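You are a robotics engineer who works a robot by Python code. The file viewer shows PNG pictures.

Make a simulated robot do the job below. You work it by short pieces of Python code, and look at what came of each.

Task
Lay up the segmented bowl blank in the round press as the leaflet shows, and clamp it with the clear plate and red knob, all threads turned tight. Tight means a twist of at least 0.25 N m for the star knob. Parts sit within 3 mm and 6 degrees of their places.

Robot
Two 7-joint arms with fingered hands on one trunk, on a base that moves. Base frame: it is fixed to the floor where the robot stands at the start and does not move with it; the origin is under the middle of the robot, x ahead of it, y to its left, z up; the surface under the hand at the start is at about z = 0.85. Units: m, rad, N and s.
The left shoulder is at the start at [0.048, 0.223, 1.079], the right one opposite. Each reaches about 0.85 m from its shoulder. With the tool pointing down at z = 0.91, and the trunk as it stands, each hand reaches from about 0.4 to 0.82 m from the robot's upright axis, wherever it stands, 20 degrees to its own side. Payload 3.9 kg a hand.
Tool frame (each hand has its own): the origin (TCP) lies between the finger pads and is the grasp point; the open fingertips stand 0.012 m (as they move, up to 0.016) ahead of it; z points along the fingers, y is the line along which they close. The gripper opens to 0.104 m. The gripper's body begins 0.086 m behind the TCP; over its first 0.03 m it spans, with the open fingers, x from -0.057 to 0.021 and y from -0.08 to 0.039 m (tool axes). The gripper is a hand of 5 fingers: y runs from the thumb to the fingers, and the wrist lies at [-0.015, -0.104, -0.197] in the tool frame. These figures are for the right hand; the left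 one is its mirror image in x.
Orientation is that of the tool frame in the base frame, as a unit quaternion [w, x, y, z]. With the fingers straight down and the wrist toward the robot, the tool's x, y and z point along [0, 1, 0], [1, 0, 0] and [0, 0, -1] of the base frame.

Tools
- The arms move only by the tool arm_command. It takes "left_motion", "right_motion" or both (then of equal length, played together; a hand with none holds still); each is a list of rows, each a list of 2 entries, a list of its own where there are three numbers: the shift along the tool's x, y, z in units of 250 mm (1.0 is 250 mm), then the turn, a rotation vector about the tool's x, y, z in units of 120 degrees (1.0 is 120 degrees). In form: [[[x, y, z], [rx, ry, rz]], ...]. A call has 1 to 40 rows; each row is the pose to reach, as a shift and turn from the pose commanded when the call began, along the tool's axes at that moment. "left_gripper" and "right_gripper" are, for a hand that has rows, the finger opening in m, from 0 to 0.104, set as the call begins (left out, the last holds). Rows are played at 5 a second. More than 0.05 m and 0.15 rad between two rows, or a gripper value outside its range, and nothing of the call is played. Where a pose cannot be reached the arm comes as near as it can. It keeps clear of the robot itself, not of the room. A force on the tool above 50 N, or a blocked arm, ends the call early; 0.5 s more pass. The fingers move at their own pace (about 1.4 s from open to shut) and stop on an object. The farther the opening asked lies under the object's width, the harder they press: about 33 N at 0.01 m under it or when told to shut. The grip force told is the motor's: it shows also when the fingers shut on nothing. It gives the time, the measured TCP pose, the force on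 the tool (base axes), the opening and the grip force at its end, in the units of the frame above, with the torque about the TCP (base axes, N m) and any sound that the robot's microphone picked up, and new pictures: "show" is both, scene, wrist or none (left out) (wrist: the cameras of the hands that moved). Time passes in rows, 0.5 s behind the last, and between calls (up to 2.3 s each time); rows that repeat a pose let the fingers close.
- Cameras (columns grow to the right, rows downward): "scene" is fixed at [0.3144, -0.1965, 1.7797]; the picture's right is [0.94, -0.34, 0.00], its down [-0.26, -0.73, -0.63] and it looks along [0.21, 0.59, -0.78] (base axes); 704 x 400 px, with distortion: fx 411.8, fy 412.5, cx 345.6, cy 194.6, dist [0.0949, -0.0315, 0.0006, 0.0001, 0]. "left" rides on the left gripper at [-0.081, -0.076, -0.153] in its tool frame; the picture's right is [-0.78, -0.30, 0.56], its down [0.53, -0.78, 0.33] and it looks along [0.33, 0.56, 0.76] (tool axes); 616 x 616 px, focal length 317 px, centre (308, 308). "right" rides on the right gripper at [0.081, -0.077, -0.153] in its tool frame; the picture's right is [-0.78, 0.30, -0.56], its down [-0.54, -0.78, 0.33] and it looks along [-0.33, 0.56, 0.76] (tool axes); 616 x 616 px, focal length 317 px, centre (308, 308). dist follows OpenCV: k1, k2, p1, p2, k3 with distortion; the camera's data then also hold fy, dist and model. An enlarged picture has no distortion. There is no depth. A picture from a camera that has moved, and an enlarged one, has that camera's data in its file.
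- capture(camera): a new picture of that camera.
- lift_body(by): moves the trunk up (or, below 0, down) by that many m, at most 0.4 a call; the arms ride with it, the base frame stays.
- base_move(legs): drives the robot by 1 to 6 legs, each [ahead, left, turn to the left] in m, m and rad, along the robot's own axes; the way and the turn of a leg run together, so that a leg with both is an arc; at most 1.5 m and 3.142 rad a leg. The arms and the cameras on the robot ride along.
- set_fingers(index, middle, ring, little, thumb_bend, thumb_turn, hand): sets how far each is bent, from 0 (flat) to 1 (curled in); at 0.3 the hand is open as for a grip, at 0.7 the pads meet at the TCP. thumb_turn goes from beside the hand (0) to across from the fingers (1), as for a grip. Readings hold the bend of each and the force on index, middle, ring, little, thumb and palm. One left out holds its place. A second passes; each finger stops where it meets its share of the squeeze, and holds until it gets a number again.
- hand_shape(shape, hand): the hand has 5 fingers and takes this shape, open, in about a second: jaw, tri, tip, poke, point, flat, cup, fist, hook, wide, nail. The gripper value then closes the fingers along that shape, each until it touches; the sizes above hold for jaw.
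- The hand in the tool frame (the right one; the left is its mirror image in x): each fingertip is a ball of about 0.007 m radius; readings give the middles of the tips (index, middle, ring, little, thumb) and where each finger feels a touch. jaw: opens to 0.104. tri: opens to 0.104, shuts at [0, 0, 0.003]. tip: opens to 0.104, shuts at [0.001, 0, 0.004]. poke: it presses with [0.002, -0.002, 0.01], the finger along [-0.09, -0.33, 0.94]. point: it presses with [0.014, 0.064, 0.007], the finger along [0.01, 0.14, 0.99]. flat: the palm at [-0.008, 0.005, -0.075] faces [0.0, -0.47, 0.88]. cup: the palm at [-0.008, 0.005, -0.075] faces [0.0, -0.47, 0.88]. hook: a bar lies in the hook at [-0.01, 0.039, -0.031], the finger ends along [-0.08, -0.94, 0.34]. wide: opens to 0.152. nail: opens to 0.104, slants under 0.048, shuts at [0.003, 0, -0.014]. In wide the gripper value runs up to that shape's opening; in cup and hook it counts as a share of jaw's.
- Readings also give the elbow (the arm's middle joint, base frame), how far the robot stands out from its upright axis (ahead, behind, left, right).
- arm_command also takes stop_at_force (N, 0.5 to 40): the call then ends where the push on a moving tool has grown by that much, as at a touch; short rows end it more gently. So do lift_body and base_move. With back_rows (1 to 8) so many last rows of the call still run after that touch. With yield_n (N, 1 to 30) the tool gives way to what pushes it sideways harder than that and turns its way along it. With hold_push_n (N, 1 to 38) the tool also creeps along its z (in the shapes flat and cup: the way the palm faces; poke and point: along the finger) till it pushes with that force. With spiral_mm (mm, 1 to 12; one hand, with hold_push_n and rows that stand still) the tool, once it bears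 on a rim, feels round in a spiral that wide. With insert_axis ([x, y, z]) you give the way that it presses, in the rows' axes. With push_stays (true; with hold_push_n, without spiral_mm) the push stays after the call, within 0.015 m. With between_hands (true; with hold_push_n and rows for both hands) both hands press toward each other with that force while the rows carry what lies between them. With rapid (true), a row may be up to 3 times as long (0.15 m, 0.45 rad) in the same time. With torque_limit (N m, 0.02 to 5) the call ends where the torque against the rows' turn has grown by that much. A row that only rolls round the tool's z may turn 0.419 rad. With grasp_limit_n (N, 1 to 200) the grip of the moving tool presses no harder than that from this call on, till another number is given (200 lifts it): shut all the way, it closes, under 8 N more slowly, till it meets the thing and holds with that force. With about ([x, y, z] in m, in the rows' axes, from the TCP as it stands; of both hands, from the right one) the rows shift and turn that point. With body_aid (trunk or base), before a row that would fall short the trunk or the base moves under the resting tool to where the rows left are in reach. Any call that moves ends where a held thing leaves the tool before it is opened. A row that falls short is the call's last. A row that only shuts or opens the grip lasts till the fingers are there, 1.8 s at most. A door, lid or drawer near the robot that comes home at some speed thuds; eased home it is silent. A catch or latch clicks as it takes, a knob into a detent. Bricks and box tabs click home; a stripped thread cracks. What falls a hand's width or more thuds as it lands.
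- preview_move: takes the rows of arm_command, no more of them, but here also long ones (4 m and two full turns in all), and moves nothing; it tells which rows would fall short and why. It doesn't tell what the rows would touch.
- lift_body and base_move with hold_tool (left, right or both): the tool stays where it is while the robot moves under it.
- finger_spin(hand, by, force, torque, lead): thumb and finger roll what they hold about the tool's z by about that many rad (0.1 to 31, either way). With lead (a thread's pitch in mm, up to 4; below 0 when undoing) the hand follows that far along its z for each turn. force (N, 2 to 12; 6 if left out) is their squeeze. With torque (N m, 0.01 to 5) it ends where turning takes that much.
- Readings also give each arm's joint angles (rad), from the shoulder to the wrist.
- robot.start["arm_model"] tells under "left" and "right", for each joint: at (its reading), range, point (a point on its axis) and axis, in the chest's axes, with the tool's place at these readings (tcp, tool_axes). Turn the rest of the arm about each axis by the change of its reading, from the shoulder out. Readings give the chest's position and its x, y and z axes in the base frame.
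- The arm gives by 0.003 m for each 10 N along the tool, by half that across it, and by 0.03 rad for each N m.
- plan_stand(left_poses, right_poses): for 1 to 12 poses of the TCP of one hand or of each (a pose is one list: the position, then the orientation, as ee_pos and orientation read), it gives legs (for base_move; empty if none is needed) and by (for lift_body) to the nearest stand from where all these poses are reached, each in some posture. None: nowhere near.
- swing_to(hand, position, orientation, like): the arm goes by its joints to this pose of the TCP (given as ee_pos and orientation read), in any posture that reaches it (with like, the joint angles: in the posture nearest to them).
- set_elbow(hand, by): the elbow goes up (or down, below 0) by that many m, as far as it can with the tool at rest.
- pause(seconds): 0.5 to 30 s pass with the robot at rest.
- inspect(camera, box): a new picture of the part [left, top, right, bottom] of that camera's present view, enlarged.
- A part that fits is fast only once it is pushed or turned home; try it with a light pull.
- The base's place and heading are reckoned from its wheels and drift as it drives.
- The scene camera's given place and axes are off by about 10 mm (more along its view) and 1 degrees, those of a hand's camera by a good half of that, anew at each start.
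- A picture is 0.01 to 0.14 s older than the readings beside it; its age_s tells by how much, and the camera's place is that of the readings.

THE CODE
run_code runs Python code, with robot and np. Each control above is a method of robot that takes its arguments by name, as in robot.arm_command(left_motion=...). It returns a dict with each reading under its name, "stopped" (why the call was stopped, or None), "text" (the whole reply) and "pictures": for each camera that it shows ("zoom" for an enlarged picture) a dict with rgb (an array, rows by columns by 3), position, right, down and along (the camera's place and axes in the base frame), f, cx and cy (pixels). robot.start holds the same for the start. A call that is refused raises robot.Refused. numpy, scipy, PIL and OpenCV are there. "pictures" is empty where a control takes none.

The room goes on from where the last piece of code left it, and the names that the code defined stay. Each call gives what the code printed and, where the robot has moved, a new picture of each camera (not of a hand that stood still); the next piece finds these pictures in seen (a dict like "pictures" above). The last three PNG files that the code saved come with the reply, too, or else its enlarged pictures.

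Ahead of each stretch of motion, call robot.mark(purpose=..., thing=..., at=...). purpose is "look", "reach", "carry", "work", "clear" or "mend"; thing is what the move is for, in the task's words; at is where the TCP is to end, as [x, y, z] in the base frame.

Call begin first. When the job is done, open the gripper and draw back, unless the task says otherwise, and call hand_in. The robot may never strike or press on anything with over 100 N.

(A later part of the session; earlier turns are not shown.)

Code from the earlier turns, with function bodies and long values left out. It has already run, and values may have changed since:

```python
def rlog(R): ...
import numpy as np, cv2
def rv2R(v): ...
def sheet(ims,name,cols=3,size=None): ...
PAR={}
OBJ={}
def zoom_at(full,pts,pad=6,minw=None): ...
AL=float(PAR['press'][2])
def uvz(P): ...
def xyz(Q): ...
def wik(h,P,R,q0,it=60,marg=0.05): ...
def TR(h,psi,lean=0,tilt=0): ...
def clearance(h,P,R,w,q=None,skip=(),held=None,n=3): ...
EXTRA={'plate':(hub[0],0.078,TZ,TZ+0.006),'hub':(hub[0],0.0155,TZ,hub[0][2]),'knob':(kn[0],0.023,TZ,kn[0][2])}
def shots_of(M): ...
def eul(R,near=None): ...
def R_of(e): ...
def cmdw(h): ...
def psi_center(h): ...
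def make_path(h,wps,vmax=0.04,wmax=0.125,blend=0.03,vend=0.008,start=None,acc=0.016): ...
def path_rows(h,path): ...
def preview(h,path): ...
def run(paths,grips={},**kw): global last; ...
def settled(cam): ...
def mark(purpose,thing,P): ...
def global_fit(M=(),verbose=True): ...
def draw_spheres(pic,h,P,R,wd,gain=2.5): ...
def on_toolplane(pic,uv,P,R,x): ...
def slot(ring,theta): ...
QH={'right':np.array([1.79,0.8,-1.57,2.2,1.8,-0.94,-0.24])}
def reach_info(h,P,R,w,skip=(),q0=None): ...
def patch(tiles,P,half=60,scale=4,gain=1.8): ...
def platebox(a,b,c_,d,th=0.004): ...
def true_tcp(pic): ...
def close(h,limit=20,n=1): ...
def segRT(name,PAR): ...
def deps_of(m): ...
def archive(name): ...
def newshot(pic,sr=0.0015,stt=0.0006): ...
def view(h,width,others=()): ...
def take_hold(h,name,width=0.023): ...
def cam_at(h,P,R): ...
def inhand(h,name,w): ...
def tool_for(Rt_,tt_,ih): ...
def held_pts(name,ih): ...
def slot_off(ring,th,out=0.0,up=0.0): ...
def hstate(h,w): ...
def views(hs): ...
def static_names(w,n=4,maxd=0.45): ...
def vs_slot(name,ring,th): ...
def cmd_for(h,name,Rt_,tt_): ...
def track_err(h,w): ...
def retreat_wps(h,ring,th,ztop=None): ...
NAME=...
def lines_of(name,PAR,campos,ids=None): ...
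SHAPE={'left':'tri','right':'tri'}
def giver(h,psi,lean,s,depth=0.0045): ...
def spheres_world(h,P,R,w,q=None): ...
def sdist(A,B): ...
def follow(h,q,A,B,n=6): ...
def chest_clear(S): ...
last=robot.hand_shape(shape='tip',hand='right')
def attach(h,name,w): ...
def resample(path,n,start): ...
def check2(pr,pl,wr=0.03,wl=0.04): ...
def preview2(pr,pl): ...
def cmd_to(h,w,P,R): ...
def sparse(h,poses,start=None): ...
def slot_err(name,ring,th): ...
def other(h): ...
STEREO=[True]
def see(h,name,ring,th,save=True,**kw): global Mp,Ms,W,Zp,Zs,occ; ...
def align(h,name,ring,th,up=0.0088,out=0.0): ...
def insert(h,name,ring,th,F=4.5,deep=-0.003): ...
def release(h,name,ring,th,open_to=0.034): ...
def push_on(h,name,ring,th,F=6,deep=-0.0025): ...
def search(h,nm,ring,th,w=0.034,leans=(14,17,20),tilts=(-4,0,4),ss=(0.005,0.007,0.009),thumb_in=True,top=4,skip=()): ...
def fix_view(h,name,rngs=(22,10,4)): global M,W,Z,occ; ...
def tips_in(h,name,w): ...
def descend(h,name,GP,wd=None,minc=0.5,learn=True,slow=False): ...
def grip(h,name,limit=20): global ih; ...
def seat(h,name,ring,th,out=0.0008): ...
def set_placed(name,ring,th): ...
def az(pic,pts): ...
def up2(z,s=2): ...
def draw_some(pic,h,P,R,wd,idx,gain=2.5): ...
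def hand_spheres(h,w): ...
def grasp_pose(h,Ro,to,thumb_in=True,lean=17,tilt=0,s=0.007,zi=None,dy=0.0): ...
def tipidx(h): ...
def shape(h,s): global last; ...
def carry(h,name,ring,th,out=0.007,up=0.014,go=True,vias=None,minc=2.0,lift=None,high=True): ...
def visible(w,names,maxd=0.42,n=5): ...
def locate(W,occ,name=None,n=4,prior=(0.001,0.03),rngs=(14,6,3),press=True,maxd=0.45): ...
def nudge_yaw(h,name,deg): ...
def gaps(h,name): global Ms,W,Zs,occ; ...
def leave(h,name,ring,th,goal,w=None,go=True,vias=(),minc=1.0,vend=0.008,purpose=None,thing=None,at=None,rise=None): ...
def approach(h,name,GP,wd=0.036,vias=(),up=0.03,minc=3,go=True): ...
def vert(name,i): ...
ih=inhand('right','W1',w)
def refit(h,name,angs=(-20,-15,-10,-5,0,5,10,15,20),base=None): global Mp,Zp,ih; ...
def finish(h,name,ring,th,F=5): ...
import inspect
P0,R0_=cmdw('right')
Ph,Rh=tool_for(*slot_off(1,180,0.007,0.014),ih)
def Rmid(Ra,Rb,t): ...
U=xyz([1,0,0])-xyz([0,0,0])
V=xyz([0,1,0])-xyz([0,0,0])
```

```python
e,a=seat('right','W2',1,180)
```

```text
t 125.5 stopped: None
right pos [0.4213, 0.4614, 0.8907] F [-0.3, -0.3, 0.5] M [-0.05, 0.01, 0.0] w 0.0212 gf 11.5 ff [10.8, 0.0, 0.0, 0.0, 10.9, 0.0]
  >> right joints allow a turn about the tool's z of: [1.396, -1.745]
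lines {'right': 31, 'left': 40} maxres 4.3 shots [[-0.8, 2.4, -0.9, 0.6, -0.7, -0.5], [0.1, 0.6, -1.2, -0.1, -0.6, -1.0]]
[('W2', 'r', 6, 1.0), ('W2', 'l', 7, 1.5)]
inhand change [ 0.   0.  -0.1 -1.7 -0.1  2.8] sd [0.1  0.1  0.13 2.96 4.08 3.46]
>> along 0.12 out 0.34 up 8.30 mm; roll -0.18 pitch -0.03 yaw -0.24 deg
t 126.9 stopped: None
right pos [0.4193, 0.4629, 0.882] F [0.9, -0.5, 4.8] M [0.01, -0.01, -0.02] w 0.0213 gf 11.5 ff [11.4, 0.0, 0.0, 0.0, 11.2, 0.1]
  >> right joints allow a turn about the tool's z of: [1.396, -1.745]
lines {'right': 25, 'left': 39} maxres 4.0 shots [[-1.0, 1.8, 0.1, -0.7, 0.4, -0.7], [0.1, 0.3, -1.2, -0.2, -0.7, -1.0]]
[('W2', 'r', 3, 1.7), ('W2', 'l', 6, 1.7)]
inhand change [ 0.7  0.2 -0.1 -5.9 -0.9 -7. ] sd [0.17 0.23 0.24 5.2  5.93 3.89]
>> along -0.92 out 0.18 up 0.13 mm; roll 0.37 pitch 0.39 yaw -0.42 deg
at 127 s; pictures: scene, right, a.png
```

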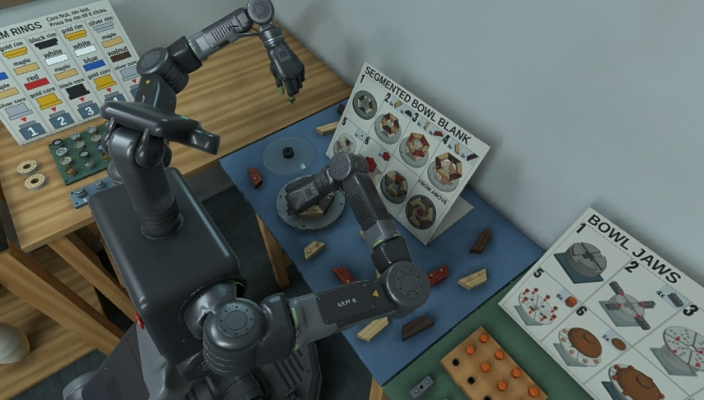

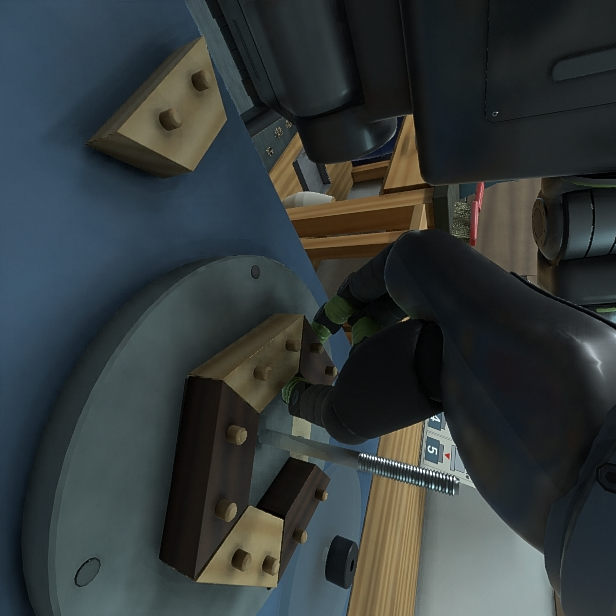

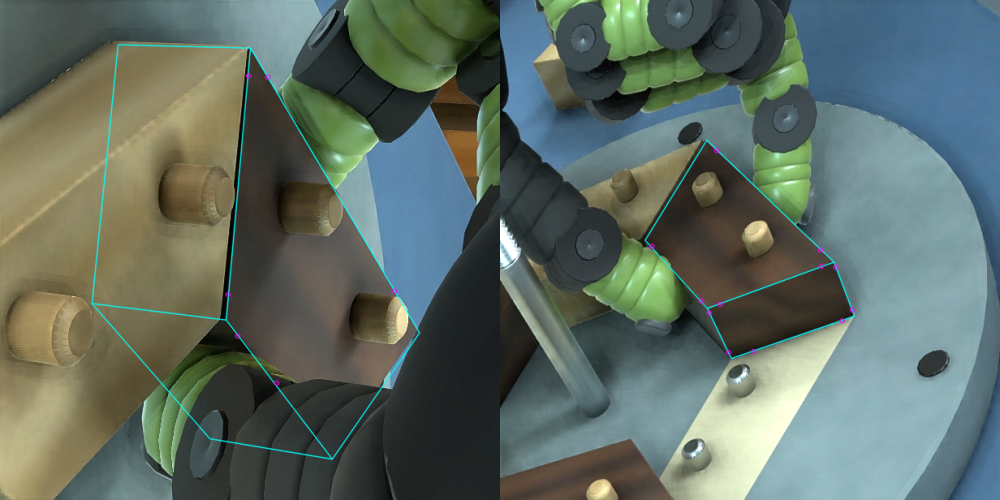

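```python
release('right','W2',1,180,0.034); g,T=gaps('right','W2')
for nm in ['Mb','W3','Mf','W1','W2']: print(nm, vs_slot(nm,*OBJ[nm]['slot']))
```

```text
t 129.2 stopped: None
right pos [0.4197, 0.4632, 0.8825] F [0.0, 0.1, 0.3] M [0.01, 0.0, -0.02] w 0.0342 gf 0.0 ff [0.0, 0.0, 0.1, 0.0, 0.0, 0.0]
  >> right joints allow a turn about the tool's z of: [1.396, -1.745]
lines {'right': 30, 'left': 46} maxres 3.6 shots [[-0.2, 2.0, 0.2, 0.3, -0.1, 0.6], [0.1, 0.2, -1.3, -0.2, -0.5, -1.0]]
gaps mm [4.9 5.2] clear [(2.9, 'press'), (4.8, 'post'), (7.3, 'Mb')] along -0.64 out -0.24 up 0.00 mm; roll 0.00 pitch 0.00 yaw -0.52 deg
Mb along -0.46 out 0.24 up 0.00 mm; roll 0.00 pitch 0.00 yaw -0.66 deg
W3 along -0.28 out 0.02 up 0.00 mm; roll 0.00 pitch 0.00 yaw -2.16 deg
Mf along -0.38 out 0.25 up 0.00 mm; roll 0.00 pitch 0.00 yaw -0.50 deg
W1 along 0.06 out -0.04 up 0.00 mm; roll 0.00 pitch 0.00 yaw -2.05 deg
W2 along -0.64 out -0.24 up 0.00 mm; roll 0.00 pitch 0.00 yaw -0.52 deg
at 129 s; pictures: scene, right, 966_zoom.png, 967_zoom.png, 968_zoom.png
```

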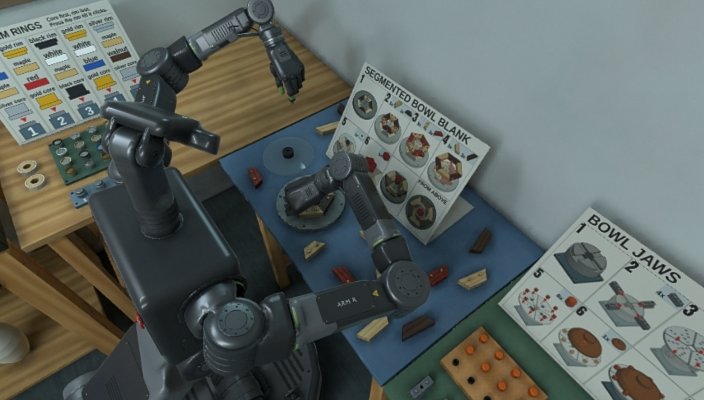

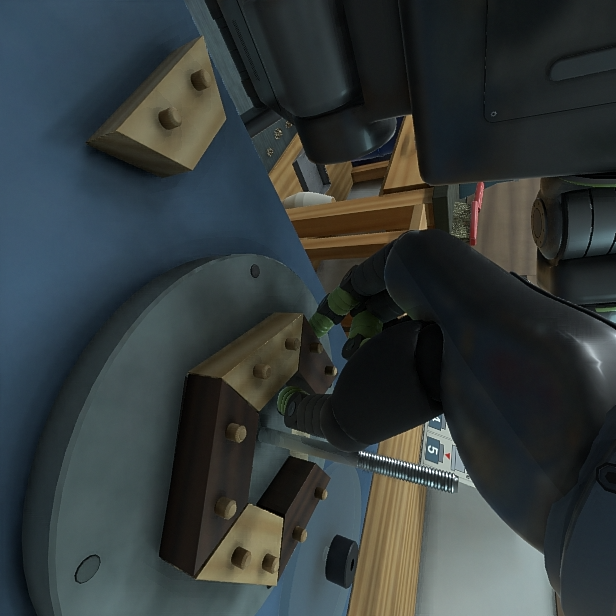

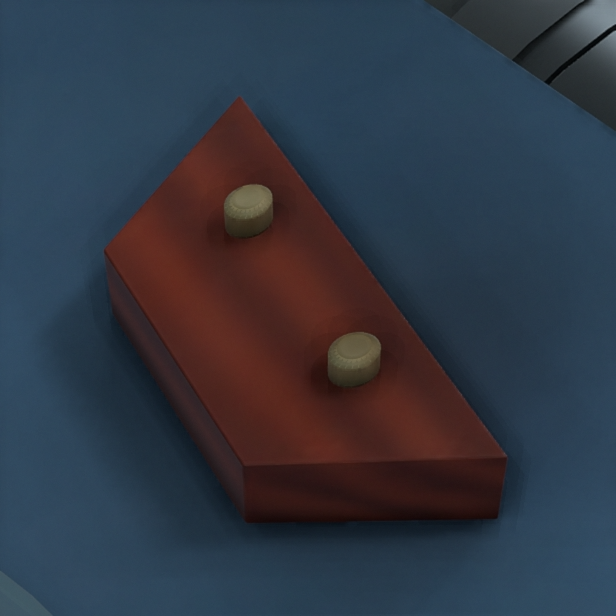

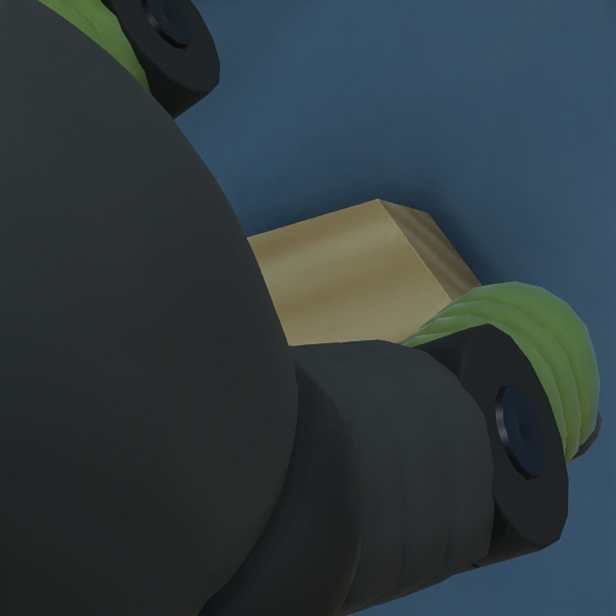

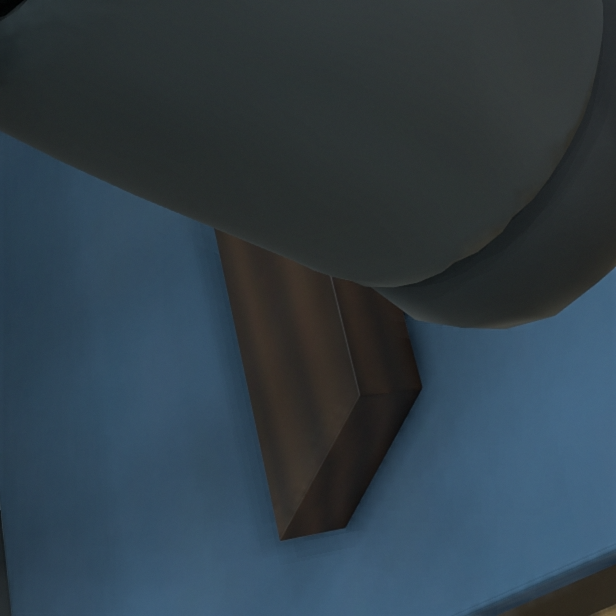

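```python
am=robot.start['arm_model']
print(type(am['right']), am['right'].keys() if isinstance(am['right'],dict) else len(am['right']))
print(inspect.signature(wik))
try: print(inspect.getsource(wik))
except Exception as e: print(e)
print({k:(v if k!='joints' else [j['range'] for j in v]) for k,v in am['right'].items()} if isinstance(am['right'],dict) else am['right'])
print(QH)
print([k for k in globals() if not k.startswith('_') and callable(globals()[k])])
```

```text
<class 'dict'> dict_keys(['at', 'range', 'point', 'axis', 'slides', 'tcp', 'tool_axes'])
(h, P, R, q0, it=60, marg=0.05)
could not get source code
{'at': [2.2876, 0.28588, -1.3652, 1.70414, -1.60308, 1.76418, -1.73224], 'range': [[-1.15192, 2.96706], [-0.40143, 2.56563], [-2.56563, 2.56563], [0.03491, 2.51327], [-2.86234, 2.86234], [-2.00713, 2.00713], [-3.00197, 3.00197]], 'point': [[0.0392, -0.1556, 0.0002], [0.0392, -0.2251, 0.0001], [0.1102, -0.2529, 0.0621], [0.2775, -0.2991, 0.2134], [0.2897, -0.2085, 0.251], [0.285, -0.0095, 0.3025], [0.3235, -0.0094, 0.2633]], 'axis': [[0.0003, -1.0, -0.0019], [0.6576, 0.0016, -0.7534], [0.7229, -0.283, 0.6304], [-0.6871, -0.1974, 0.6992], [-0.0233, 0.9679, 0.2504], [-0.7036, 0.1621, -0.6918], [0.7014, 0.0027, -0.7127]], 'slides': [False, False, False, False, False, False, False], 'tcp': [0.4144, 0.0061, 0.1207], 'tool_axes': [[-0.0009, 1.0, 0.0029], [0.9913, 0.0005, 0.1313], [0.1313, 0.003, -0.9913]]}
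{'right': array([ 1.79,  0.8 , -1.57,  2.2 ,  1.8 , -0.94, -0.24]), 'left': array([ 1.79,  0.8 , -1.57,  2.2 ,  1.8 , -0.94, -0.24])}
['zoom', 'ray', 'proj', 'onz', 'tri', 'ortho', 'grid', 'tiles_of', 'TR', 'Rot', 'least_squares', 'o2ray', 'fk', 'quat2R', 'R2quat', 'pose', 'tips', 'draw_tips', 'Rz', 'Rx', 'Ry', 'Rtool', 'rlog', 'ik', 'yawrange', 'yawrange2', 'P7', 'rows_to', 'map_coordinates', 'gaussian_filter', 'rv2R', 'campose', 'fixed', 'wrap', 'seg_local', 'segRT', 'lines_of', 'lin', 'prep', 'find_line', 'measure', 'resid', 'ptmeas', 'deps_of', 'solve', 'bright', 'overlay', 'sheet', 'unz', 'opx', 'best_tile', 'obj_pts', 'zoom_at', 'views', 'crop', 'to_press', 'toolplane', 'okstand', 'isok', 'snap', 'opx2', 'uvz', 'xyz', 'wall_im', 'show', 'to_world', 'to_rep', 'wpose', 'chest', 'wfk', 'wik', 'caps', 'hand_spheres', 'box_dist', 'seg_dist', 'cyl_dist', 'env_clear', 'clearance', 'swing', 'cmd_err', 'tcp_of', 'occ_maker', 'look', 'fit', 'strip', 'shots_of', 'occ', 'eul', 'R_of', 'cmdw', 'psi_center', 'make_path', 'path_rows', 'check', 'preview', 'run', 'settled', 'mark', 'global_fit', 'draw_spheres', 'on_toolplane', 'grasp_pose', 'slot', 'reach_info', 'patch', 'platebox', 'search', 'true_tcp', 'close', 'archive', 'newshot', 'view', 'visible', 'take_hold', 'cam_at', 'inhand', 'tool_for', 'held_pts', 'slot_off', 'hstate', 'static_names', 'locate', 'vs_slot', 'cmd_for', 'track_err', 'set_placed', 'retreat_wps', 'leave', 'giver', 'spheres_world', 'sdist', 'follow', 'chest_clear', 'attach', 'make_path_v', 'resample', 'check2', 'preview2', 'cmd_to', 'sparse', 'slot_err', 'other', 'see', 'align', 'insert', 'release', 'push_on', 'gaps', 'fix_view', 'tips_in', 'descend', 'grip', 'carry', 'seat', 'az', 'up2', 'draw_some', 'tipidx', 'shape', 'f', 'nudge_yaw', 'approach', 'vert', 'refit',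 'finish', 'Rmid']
at 129 s; pictures: none, as the robot has not moved
```

```python
RNG={h:np.array(am[h]['range']) for h in ('left','right')}
print(RNG['left'])
def margin(h,q): 
    m=np.minimum(q-RNG[h][:,0],RNG[h][:,1]-q); return round(float(m.min()),2),int(m.argmin())+1
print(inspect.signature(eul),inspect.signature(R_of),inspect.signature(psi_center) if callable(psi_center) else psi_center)
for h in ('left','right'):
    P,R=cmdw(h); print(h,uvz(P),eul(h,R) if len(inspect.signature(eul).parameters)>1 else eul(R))
import dis
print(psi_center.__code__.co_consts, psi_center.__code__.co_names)
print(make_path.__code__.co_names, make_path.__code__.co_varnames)
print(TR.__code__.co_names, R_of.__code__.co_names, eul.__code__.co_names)
print(SHAPE)
```

```text
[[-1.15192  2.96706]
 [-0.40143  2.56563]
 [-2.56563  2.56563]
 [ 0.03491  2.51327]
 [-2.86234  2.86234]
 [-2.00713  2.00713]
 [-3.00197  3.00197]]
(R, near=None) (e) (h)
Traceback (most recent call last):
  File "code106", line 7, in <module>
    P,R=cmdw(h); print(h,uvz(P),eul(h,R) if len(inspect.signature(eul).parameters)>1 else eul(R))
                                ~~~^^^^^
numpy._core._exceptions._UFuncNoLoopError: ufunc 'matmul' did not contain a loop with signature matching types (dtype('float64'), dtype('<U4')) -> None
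at 129 s; pictures: none, as the robot has not moved
```

```python
for h in ('left','right'):
    P,R=cmdw(h); print(h,uvz(P),eul(R),psi_center(h))
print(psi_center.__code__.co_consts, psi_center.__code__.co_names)
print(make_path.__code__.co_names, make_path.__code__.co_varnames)
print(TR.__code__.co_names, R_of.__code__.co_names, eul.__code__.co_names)
print(SHAPE)
print(eul(TR('right',30,17,4)),eul(TR('left',30,17,4)))
dis=__import__('dis'); dis.dis(psi_center)
```

```text
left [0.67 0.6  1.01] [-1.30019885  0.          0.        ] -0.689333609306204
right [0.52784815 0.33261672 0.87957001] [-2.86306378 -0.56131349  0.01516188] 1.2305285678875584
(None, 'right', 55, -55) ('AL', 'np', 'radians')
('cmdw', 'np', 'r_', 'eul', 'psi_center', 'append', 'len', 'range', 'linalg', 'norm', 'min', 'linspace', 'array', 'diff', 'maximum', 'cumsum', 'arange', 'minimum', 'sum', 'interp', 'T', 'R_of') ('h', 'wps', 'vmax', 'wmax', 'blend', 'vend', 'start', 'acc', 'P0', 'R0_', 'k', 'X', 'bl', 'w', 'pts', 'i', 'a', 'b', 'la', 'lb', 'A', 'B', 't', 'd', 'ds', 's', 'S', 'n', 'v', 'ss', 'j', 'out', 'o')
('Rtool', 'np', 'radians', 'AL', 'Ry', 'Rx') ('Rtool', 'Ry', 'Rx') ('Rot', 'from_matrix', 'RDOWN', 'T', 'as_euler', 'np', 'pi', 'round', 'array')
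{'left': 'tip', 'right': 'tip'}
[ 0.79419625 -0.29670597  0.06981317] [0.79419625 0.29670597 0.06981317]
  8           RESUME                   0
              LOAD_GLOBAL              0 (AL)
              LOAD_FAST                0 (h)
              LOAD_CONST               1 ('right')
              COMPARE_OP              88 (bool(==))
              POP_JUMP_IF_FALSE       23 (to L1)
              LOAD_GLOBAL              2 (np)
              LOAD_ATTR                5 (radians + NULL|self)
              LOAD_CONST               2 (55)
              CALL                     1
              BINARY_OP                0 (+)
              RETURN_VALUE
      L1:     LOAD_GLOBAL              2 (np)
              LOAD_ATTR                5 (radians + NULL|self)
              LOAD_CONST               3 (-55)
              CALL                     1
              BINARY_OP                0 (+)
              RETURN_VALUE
at 129 s; pictures: none, as the robot has not moved
```

```python
def qfollow(h,path,q):
    bad=0
    for P,R in path:
        q,ok=wik(h,P,R,q,marg=0.01); bad+=not ok
    return q,bad
def option(h,name,ring,th,GP,shp='tri',w=0.034,pv=False,start=None,q0=None):
    sv=SHAPE[h]; SHAPE[h]=shp
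    try:
        Pg,Rg=grasp_pose(h,*segRT(name,PAR),**GP); Pp,Rp=grasp_pose(h,*slot(ring,th),**GP)
        q=np.array(last[h+'_joint angles']) if q0 is None else q0
        p1=make_path(h,[(Pg+[0,0,0.08],Rg,0.02),(Pg,Rg)],start=start); qg,b1=qfollow(h,p1,q)
        p2=make_path(h,[(Pg+[0,0,0.08],Rg,0.02),(Pp+[0,0,0.09],Rp,0.02),(Pp,Rp)],start=(Pg,Rg)); qp,b2=qfollow(h,p2,qg)
        c1=clearance(h,Pg,Rg,w,qg,(name,'table'),n=2); c2=clearance(h,Pp,Rp,w,qp,(name,'press'),n=2)
        print(h,shp,name,(ring,th),GP,'psi',np.round(np.degrees([eul(Rg,psi_center(h))[0]-AL,eul(Rp,psi_center(h))[0]-AL])),'rows',len(p1),len(p2),'bad',b1,b2,'marg',margin(h,qg),margin(h,qp),c1,c2, preview(h,p1+p2)[:150] if pv else '')
    finally: SHAPE[h]=sv
for h in ('right','left'):
    for ti in (True,False):
        for lean in (-17,17,25):
            try: option(h,'Ma',1,120,dict(thumb_in=ti,lean=lean,tilt=0,s=0.005*np.sign(lean)),'tip')
            except Exception as e: print(h,ti,lean,'ERR',e)
```

```text
right tip Ma (1, 120) {'thumb_in': True, 'lean': -17, 'tilt': 0, 's': np.float64(-0.005)} psi [-83. 120.] rows 42 35 bad 10 7 marg (0.01, 1) (0.01, 3) [(27.7, 'R1'), (28.7, 'W2')] [(0.7, 'post'), (9.2, 'W1')] 
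right tip Ma (1, 120) {'thumb_in': True, 'lean': 17, 'tilt': 0, 's': np.float64(0.005)} psi [-83. 120.] rows 41 35 bad 0 0 marg (0.01, 7) (0.6, 4) [(17.1, 'press'), (34.5, 'post')] [(0.7, 'post'), (8.6, 'W2')] 
right tip Ma (1, 120) {'thumb_in': True, 'lean': 25, 'tilt': 0, 's': np.float64(0.005)} psi [-83. 120.] rows 41 35 bad 0 0 marg (0.1, 7) (0.49, 4) [(14.8, 'press'), (27.8, 'post')] [(3.3, 'post'), (7.6, 'W2')] 
right tip Ma (1, 120) {'thumb_in': False, 'lean': -17, 'tilt': 0, 's': np.float64(-0.005)} psi [ 97. -60.] rows 18 28 bad 0 4 marg (0.44, 4) (0.01, 7) [(13.8, 'W3'), (15.6, 'press')] [(-2.3, 'post'), (7.3, 'W2')] 
right tip Ma (1, 120) {'thumb_in': False, 'lean': 17, 'tilt': 0, 's': np.float64(0.005)} psi [ 97. -60.] rows 16 28 bad 4 13 marg (0.01, 4) (0.01, 2) [(22.0, 'R1'), (32.0, 'W2')] [(1.8, 'post'), (6.7, 'W1')] 
right tip Ma (1, 120) {'thumb_in': False, 'lean': 25, 'tilt': 0, 's': np.float64(0.005)} psi [ 97. -60.] rows 16 28 bad 6 16 marg (0.01, 4) (0.01, 2) [(19.9, 'R1'), (32.2, 'W2')] [(4.9, 'W1'), (5.1, 'post')] 
left tip Ma (1, 120) {'thumb_in': True, 'lean': -17, 'tilt': 0, 's': np.float64(-0.005)} psi [-83. 120.] rows 15 35 bad 0 17 marg (0.44, 4) (0.01, 3) [(17.0, 'press'), (24.4, 'post')] [(0.7, 'post'), (8.5, 'W2')] 
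left tip Ma (1, 120) {'thumb_in': True, 'lean': 17, 'tilt': 0, 's': np.float64(0.005)} psi [-83. 120.] rows 16 35 bad 0 0 marg (0.08, 4) (0.01, 7) [(21.5, 'R1'), (28.7, 'W2')] [(0.7, 'post'), (9.2, 'W1')] 
left tip Ma (1, 120) {'thumb_in': True, 'lean': 25, 'tilt': 0, 's': np.float64(0.005)} psi [-83. 120.] rows 16 35 bad 0 0 marg (0.03, 4) (0.01, 7) [(19.3, 'R1'), (31.2, 'W2')] [(3.3, 'post'), (8.2, 'W1')] 
left tip Ma (1, 120) {'thumb_in': False, 'lean': -17, 'tilt': 0, 's': np.float64(-0.005)} psi [ 97. -60.] rows 31 28 bad 7 13 marg (0.01, 7) (0.25, 3) [(21.9, 'R1'), (30.0, 'W2')] [(-2.3, 'post'), (7.7, 'W1')] 
left tip Ma (1, 120) {'thumb_in': False, 'lean': 17, 'tilt': 0, 's': np.float64(0.005)} psi [ 97. -60.] rows 31 28 bad 0 8 marg (0.01, 7) (0.01, 4) [(15.8, 'press'), (34.5, 'R1')] [(1.8, 'post'), (6.2, 'W2')] 
left tip Ma (1, 120) {'thumb_in': False, 'lean': 25, 'tilt': 0, 's': np.float64(0.005)} psi [ 97. -60.] rows 31 28 bad 0 8 marg (0.01, 7) (0.01, 4) [(13.3, 'press'), (35.7, 'R1')] [(4.6, 'W2'), (5.1, 'post')]
at 129 s; pictures: none, as the robot has not moved
```

```python
h='right'
Pc,Rc=cmdw(h)
for lean in (32,25,17,10,0,-10,-17,-25):
    GPx=dict(thumb_in=True,lean=lean,tilt=0,s=0.005*np.sign(lean))
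    Pg,Rg=grasp_pose(h,*segRT('Ma',PAR),**GPx)
    p1=make_path_v(h,[(Pc+[0,0,0.1],Rc,0.02),(Pg+[0,0,0.08],Rg,0.02),(Pg,Rg)]); q,b=qfollow(h,p1,np.array(last[h+'_joint angles']))
    print(lean,len(p1),b,q.round(2),preview(h,p1)[:200])
for lean in (25,30):
    GPx=dict(thumb_in=True,lean=lean,tilt=0,s=0.004)
    option('right','Ma',1,120,GPx,'tip',pv=True); option('right','Ma',1,120,GPx,'tri')
```

```text
32 20 8 [ 1.76  0.09 -1.71  1.87  2.09 -2.   -2.99] right hand would fall short: row 13, 14, 15, 16, 17, 18, 19, 20 (row 13: joint 6, 7 at its end (1 is at the shoulder); short by 0.003 m and 0.052 rad; another posture of the arm reaches the last pose;
25 20 8 [ 1.78  0.09 -1.72  1.9   2.02 -2.   -2.99] right hand would fall short: row 14, 15, 16, 17, 18, 19, 20 (row 14: joint 6, 7 at its end (1 is at the shoulder); short by 0.007 m and 0.087 rad; another posture of the arm reaches the last pose; wit
17 20 6 [ 1.81  0.08 -1.73  1.92  1.95 -2.   -2.99] right hand would fall short: row 15, 16, 17, 18, 19, 20 (row 15: joint 6, 7 at its end (1 is at the shoulder); short by 0.005 m and 0.07 rad; another posture of the arm reaches the last pose; with bod
10 21 5 [ 1.83  0.08 -1.73  1.95  1.89 -2.   -2.99] right hand would fall short: row 17, 18 (row 17: joint 6, 7 at its end (1 is at the shoulder); short by 0.004 m and 0.07 rad; another posture of the arm reaches the last pose; with body_aid the robot 
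0 21 0 [ 1.93  0.04 -1.8   2.05  1.85 -1.9  -2.86] every row is in reach
-10 21 0 [ 1.94  0.   -1.8   2.15  1.78 -1.9  -2.66] every row is in reach
-17 22 0 [ 1.95 -0.04 -1.83  2.21  1.72 -1.91 -2.52] every row is in reach
-25 22 0 [ 1.97 -0.11 -1.86  2.26  1.67 -1.91 -2.37] every row is in reach
Traceback (most recent call last):
  File "code109", line 10, in <module>
    option('right','Ma',1,120,GPx,'tip',pv=True); option('right','Ma',1,120,GPx,'tri')
    ~~~~~~^^^^^^^^^^^^^^^^^^^^^^^^^^^^^^^^^^^^^^
  File "code108", line 14, in option
    print(h,shp,name,(ring,th),GP,'psi',np.round(np.degrees([eul(Rg,psi_center(h))[0]-AL,eul(Rp,psi_center(h))[0]-AL])),'rows',len(p1),len(p2),'bad',b1,b2,'marg',margin(h,qg),margin(h,qp),c1,c2, preview(h,p1+p2)[:150] if pv else '')
                                                                                                                                                                                                   ~~~~~~~^^^^^^^^^
Refused: the rows must be a list of 1 to 40 entries
at 129 s; pictures: scene
```

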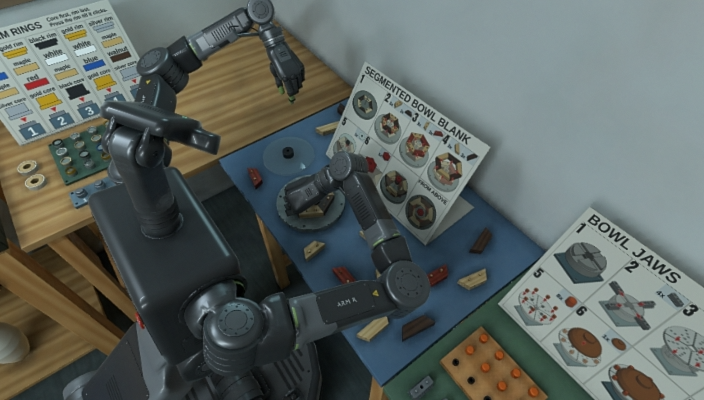

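```python
PSIC={'right':55,'left':-55}
def psi_center(h): return AL+np.radians(PSIC[h])
def thin(path,n=38):
    if len(path)<=n: return path
    idx=np.unique(np.round(np.linspace(0,len(path)-1,n)).astype(int)); return [path[i] for i in idx]
def option(h,name,ring,th,GP,shp='tri',w=0.034,pv=False,start=None,q0=None):
    sv=SHAPE[h]; SHAPE[h]=shp
    try:
        Pg,Rg=grasp_pose(h,*segRT(name,PAR),**GP); Pp,Rp=grasp_pose(h,*slot(ring,th),**GP)
        q=np.array(last[h+'_joint angles']) if q0 is None else q0
        P0,R0=cmdw(h) if start is None else start
        p1=make_path(h,[(np.r_[P0[:2],max(P0[2],0.98)],R0,0.02),(Pg+[0,0,0.08],Rg,0.02),(Pg,Rg)],start=start); qg,b1=qfollow(h,p1,q)
        p2=make_path(h,[(Pg+[0,0,0.08],Rg,0.02),(Pp+[0,0,0.09],Rp,0.02),(Pp,Rp)],start=(Pg,Rg)); qp,b2=qfollow(h,p2,qg)
        c1=clearance(h,Pg,Rg,w,qg,(name,'table'),n=2); c2=clearance(h,Pp,Rp,w,qp,(name,'press'),n=2)
        print(h,shp,name,(ring,th),{k:(round(float(v),4) if k!='thumb_in' else v) for k,v in GP.items()},'psi',np.round(np.degrees([eul(Rg,psi_center(h))[0]-AL,eul(Rp,psi_center(h))[0]-AL])),'rows',len(p1),len(p2),'bad',b1,b2,'marg',margin(h,qg),margin(h,qp),c1,c2, preview(h,thin(p1,19)+thin(p2,19))[:150] if pv else '')
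    finally: SHAPE[h]=sv
PSIC['right']=180
for shp in ('tip','tri'):
    SHAPE['right']=shp
    print(shp); search('right','Ma',1,120,leans=(-14,-18,-22,-26),tilts=(-4,0,4,8),ss=(-0.003,-0.005,-0.007),top=6)
SHAPE['right']='tip'
for lean in (-17,-22,-26): option('right','Ma',1,120,dict(thumb_in=True,lean=lean,tilt=3,s=-0.005),'tip',pv=True)
```

```text
tip
Ma (6.6, -26, 8, -0.005, [(22.9, 'R1'), (32.7, 'W2')], [(6.6, 'W1'), (7.3, 'post')])
Ma (5.9, -18, 8, -0.007, [(23.5, 'R1'), (32.1, 'W2')], [(5.9, 'post'), (6.5, 'W1')])
Ma (5.8, -22, 8, -0.005, [(23.2, 'R1'), (32.0, 'W2')], [(5.8, 'post'), (7.4, 'W1')])
Ma (5.8, -22, 8, -0.007, [(22.7, 'R1'), (32.4, 'W2')], [(5.8, 'W1'), (7.5, 'post')])
Ma (5.7, -22, 4, -0.007, [(24.2, 'R1'), (31.5, 'W2')], [(5.7, 'post'), (6.2, 'W1')])
Ma (5.7, -26, 8, -0.003, [(22.8, 'R1'), (31.7, 'W2')], [(5.7, 'post'), (7.4, 'W1')])
tri
Ma (7.3, -26, 8, -0.005, [(14.7, 'R1'), (32.7, 'W2')], [(7.3, 'post'), (8.5, 'W1')])
Ma (6.9, -22, 8, -0.007, [(14.8, 'R1'), (32.4, 'W2')], [(6.9, 'W1'), (7.5, 'post')])
Ma (6.8, -26, 8, -0.007, [(14.7, 'R1'), (32.6, 'W2')], [(6.8, 'W1'), (8.8, 'post')])
Ma (6.6, -26, 4, -0.007, [(14.6, 'R1'), (31.8, 'W2')], [(6.6, 'W1'), (7.2, 'post')])
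Ma (5.9, -18, 8, -0.007, [(15.0, 'R1'), (32.5, 'W2')], [(5.9, 'post'), (7.1, 'W1')])
Ma (5.8, -22, 8, -0.005, [(14.2, 'R1'), (32.4, 'W2')], [(5.8, 'post'), (8.7, 'W1')])
right tip Ma (1, 120) {'thumb_in': True, 'lean': -17.0, 'tilt': 3.0, 's': -0.005} psi [277. 120.] rows 22 28 bad 0 0 marg (0.12, 6) (0.23, 5) [(26.8, 'R1'), (29.0, 'W2')] [(1.9, 'post'), (8.8, 'W1')] every row is in reach
right tip Ma (1, 120) {'thumb_in': True, 'lean': -22.0, 'tilt': 3.0, 's': -0.005} psi [277. 120.] rows 22 28 bad 0 0 marg (0.13, 6) (0.18, 5) [(25.4, 'R1'), (31.1, 'W2')] [(3.6, 'post'), (8.0, 'W1')] every row is in reach
right tip Ma (1, 120) {'thumb_in': True, 'lean': -26.0, 'tilt': 3.0, 's': -0.005} psi [277. 120.] rows 23 28 bad 0 0 marg (0.13, 6) (0.14, 5) [(24.8, 'R1'), (31.6, 'W2')] [(5.0, 'post'), (7.2, 'W1')] every row is in reach
at 129 s; pictures: scene
```

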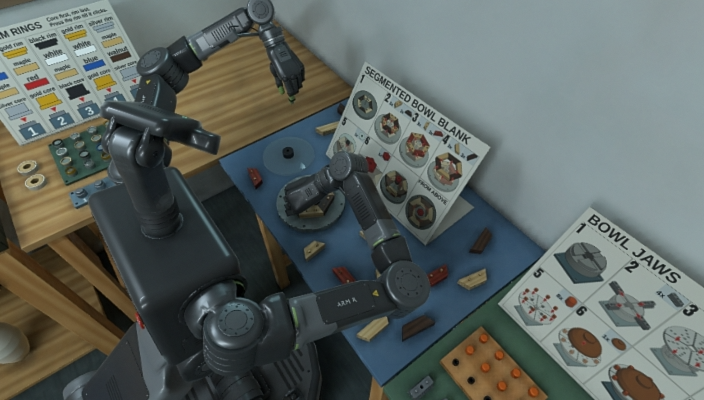

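```python
GP=dict(thumb_in=True,lean=-24,tilt=5,s=-0.006)
option('right','Ma',1,120,GP,'tip',pv=True)
Pg,Rg=grasp_pose('right',*segRT('Ma',PAR),**GP)
print(clearance('right',Pg,Rg,0.036,None,('Ma',),n=4))
p=leave('right','W2',1,180,goal=[(Pg+[0,0,0.075],Rg,0.025),(Pg+[0,0,0.03],Rg)],w=0.036,go=False)
for P,R in p: print(uvz(P).round(3),np.degrees(eul(R,psi_center('right'))).round(0))
```

```text
right tip Ma (1, 120) {'thumb_in': True, 'lean': -24.0, 'tilt': 5.0, 's': -0.006} psi [277. 120.] rows 22 28 bad 0 0 marg (0.12, 6) (0.22, 5) [(23.9, 'R1'), (31.9, 'W2')] [(6.0, 'post'), (6.5, 'W1')] every row is in reach
[(2.3, 'table'), (23.5, 'R1'), (31.2, 'W2'), (35.2, 'press')]
22 ([(4.2, 'post', 0), (4.8, 'W2', 0), (9.2, 'Mb', 0), (17.3, 'W3', 0), (18.6, 'Ma', 21)], 'ikfail 0', array([ 2.01, -0.01, -1.73,  2.32,  1.71, -1.93, -2.43])) every row is in reach ('arms', np.float64(0.122), 'chest', np.float64(0.0))
[0.528 0.333 0.892] [196. -32.   1.]
[0.525 0.333 0.918] [196. -32.   1.]
[0.515 0.333 0.955] [196. -32.   1.]
[0.506 0.33  0.989] [198. -31.   1.]
[0.504 0.322 0.989] [204. -27.   1.]
[0.503 0.314 0.985] [211. -24.   1.]
[0.501 0.306 0.982] [217. -20.   2.]
[0.5   0.298 0.979] [223. -17.   2.]
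[0.499 0.291 0.975] [229. -13.   2.]
[0.497 0.283 0.972] [235.  -9.   3.]
[0.496 0.275 0.969] [241.  -6.   3.]
[0.495 0.267 0.965] [247.  -2.   3.]
[0.493 0.259 0.962] [253.   1.   3.]
[0.492 0.251 0.959] [260.   5.   4.]
[0.491 0.244 0.955] [266.   8.   4.]
[0.489 0.236 0.952] [272.  12.   4.]
[0.488 0.228 0.949] [278.  15.   4.]
[0.487 0.22  0.946] [284.  19.   5.]
[0.485 0.213 0.942] [290.  22.   5.]
[0.485 0.209 0.921] [293.  24.   5.]
[0.485 0.209 0.904] [293.  24.   5.]
[0.485 0.209 0.896] [293.  24.   5.]
at 129 s; pictures: scene
```

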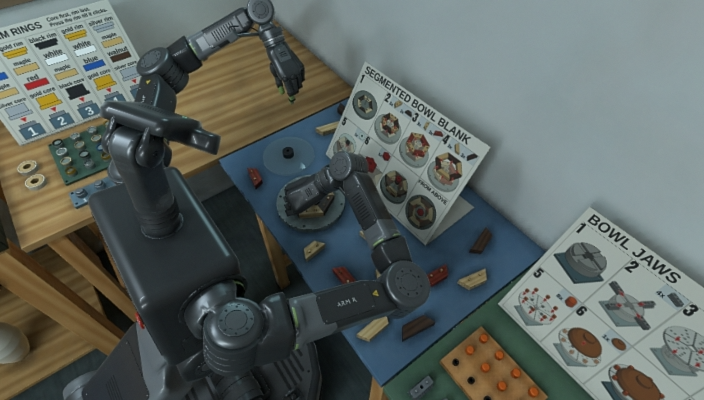

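```python
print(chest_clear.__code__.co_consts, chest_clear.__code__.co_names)
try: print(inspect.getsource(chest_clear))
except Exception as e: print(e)
for lean in (-14,-18,-20,-24):
    GPx=dict(thumb_in=True,lean=lean,tilt=5,s=-0.007)
    Pg_,Rg_=grasp_pose('right',*segRT('Ma',PAR),**GPx)
    p=leave('right','W2',1,180,goal=[(Pg_+[0,0,0.075],Rg_,0.025),(Pg_,Rg_)],w=0.036,go=False)
    q,b=qfollow('right',p,np.array(last['right_joint angles'])); S=spheres_world('right',Pg_,Rg_,0.036,q)
    cc=[chest_clear(S[i:i+1]) for i in range(len(S)-6)]; i=int(np.argmin(cc)); print(lean,i,len(S),round(cc[i],3),uvz(S[i,:3]).round(3),S[i,3])
    print(clearance('right',*grasp_pose('right',*slot(1,120),**GPx),0.034,None,('Ma','press'),n=2))
```

```text
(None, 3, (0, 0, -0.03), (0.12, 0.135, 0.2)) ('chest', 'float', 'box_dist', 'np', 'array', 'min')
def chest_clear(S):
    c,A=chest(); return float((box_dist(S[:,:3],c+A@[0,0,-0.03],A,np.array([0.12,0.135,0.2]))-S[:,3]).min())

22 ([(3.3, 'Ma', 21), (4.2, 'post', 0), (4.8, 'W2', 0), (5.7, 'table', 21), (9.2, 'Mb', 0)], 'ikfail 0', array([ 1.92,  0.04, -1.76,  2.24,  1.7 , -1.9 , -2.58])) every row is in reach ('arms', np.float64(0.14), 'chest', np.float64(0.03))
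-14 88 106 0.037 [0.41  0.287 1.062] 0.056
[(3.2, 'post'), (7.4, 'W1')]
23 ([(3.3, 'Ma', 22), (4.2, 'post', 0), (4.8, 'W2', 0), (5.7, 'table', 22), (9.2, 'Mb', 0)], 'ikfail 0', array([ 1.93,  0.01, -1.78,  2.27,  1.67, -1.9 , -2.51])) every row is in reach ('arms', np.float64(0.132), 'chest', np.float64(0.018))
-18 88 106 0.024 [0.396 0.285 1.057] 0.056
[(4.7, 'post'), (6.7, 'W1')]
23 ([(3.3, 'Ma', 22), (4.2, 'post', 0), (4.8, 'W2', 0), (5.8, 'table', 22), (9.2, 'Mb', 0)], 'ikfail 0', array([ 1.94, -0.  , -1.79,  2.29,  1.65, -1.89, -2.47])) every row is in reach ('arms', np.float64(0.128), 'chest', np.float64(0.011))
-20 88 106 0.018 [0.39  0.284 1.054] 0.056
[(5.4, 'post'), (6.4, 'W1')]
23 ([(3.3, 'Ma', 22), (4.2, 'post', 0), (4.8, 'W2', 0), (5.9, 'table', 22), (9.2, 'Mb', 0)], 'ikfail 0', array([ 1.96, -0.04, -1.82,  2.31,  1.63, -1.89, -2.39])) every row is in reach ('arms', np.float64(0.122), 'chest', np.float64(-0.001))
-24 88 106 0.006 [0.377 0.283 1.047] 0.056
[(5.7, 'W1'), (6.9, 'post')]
at 129 s; pictures: scene
```

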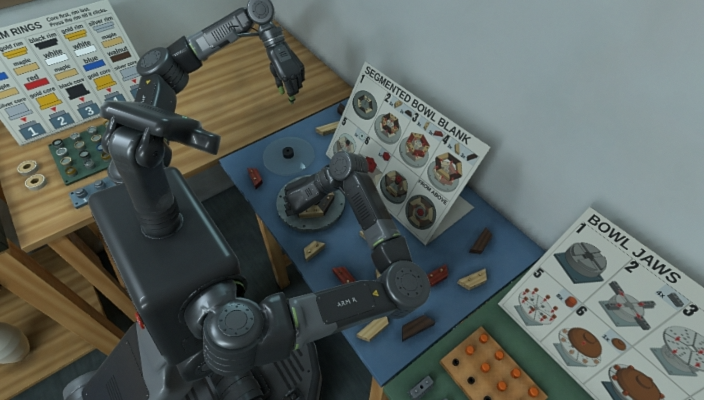

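```python
GP=dict(thumb_in=True,lean=-17,tilt=6,s=-0.007)
print(clearance('right',*grasp_pose('right',*slot(1,120),**GP),0.034,None,('Ma','press'),n=2))
Pg,Rg=grasp_pose('right',*segRT('Ma',PAR),**GP)
p=leave('right','W2',1,180,goal=[(Pg+[0,0,0.075],Rg,0.025),(Pg+[0,0,0.03],Rg)],w=0.036,purpose='reach',thing=NAME['Ma'],at=Pg)
W,occ=views(['right','left']); 
sheet([W['right']['rgb'],W['left']['rgb']],'a.png',2,size=616)
```

```text
[(4.7, 'post'), (6.8, 'W1')]
22 ([(4.2, 'post', 0), (4.8, 'W2', 0), (9.2, 'Mb', 0), (17.2, 'W3', 0), (17.8, 'Ma', 21)], 'ikfail 0', array([ 1.97,  0.05, -1.69,  2.28,  1.75, -1.93, -2.55])) every row is in reach ('arms', np.float64(0.137), 'chest', np.float64(0.02))
t 134.3 stopped: None
right pos [0.412, 0.332, 0.8968] F [-0.2, 0.7, 0.1] M [0.0, 0.0, 0.0] w 0.0348 gf 0.1 ff [0.0, 0.0, 0.0, 0.0, 0.1, 0.1]
   joint angles [2.136, 0.035, -1.789, 2.29, 1.798, -1.752, -2.583]
  >> right joints allow a turn about the tool's z of: [2.967, -0.698]
at 134 s; pictures: scene, right, a.png
```

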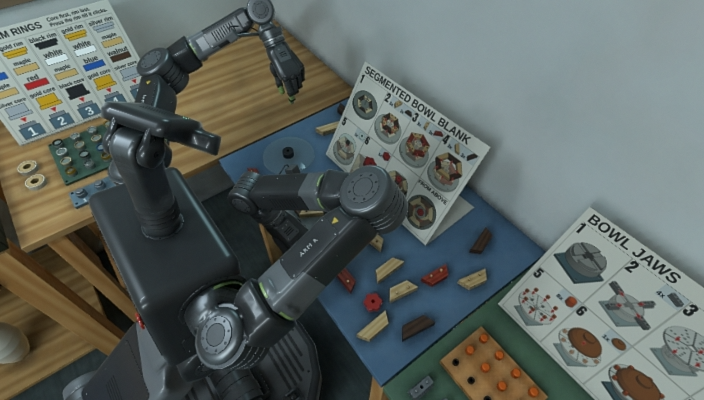

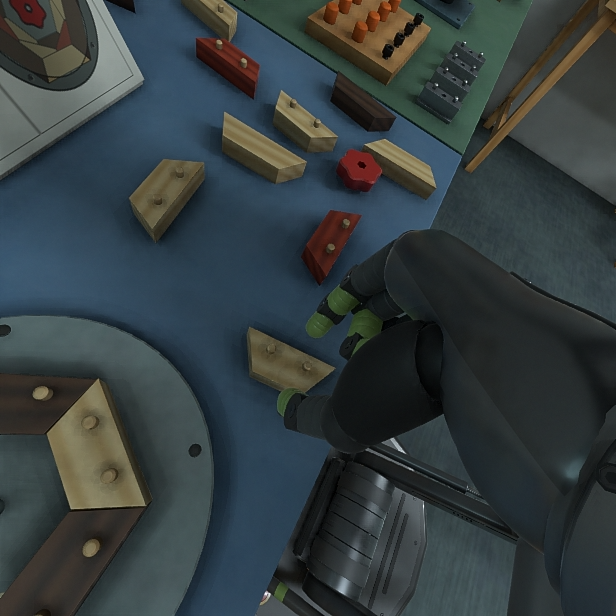

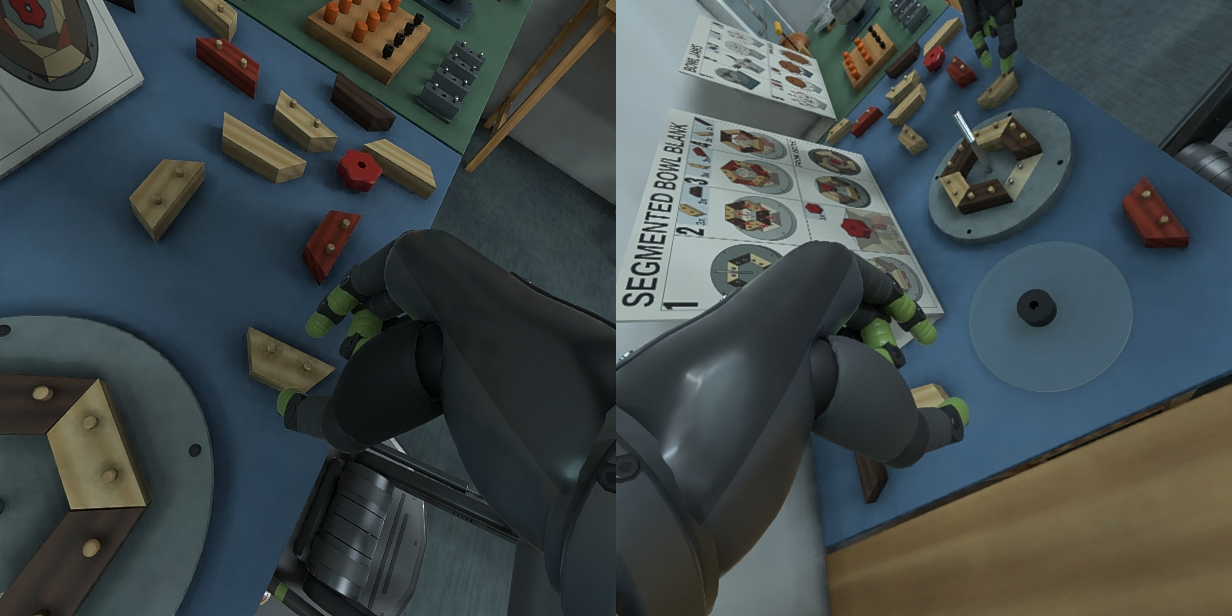

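```python
Zs,Ms,_,_=locate(W,occ,None)
kc=EXTRA['knob'][0]; ring_=lambda c,r,z0,z1:np.array([[c[0]+r*np.cos(t),c[1]+r*np.sin(t),z] for t in np.linspace(0,6.28,12) for z in (z0,z1)])
KV=[zoom_at(W['right'],ring_(kc,0.026,0.85,0.875)),zoom_at(W['left'],ring_(kc,0.026,0.85,0.875))]
hc=EXTRA['hub'][0]
PV=[zoom_at(W['left'],ring_(hc,0.022,0.85,0.88)),zoom_at(W['left'],ring_(hc,0.082,0.85,0.86))]
sheet([z['rgb'] for z in KV+PV],'k.png',2,size=616)
T=descend('right','Ma',GP)
```

```text
lines {'right': 22, 'left': 43} maxres 1.9 shots [[1.4, -0.1, -1.7, 0.9, -0.7, -1.0], [-0.1, 0.7, -1.5, 0.0, -0.5, -0.9]]
[('Ma', 'r', 5, 0.6), ('Mb', 'r', 7, 0.8), ('W2', 'r', 2, 1.1), ('R1', 'r', 7, 0.8)]
shot [ 1.7  0.1 -1.7  1.  -0.8 -1. ]
corr [ 0.1 -1.  -1. ] [(4.1, 'Ma'), (24.3, 'R1'), (31.6, 'W2')]
t 135.6 stopped: None
right pos [0.4122, 0.3304, 0.8641] F [0.2, -0.1, 2.2] M [-0.06, -0.01, 0.01] w 0.035 gf 0.1 ff [2.1, 0.0, 0.1, 0.0, 0.0, 0.1]
  >> right joints allow a turn about the tool's z of: [2.967, -0.698]
[('Ma', 'r', 7, 0.8), ('Mb', 'r', 7, 0.9), ('R1', 'r', 7, 1.0), ('Mc', 'r', 9, 1.2)]
shot [ 1.5  0.4  2.1 -0.4 -0.6 -0.1]
tips [[-0.0068, -0.0235, 0.0081], [-0.0084, 0.026, 0.0145]] [(1.5, 'table'), (4.1, 'Ma'), (23.9, 'R1')]
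at 136 s; pictures: scene, right, k.png, a.png
```

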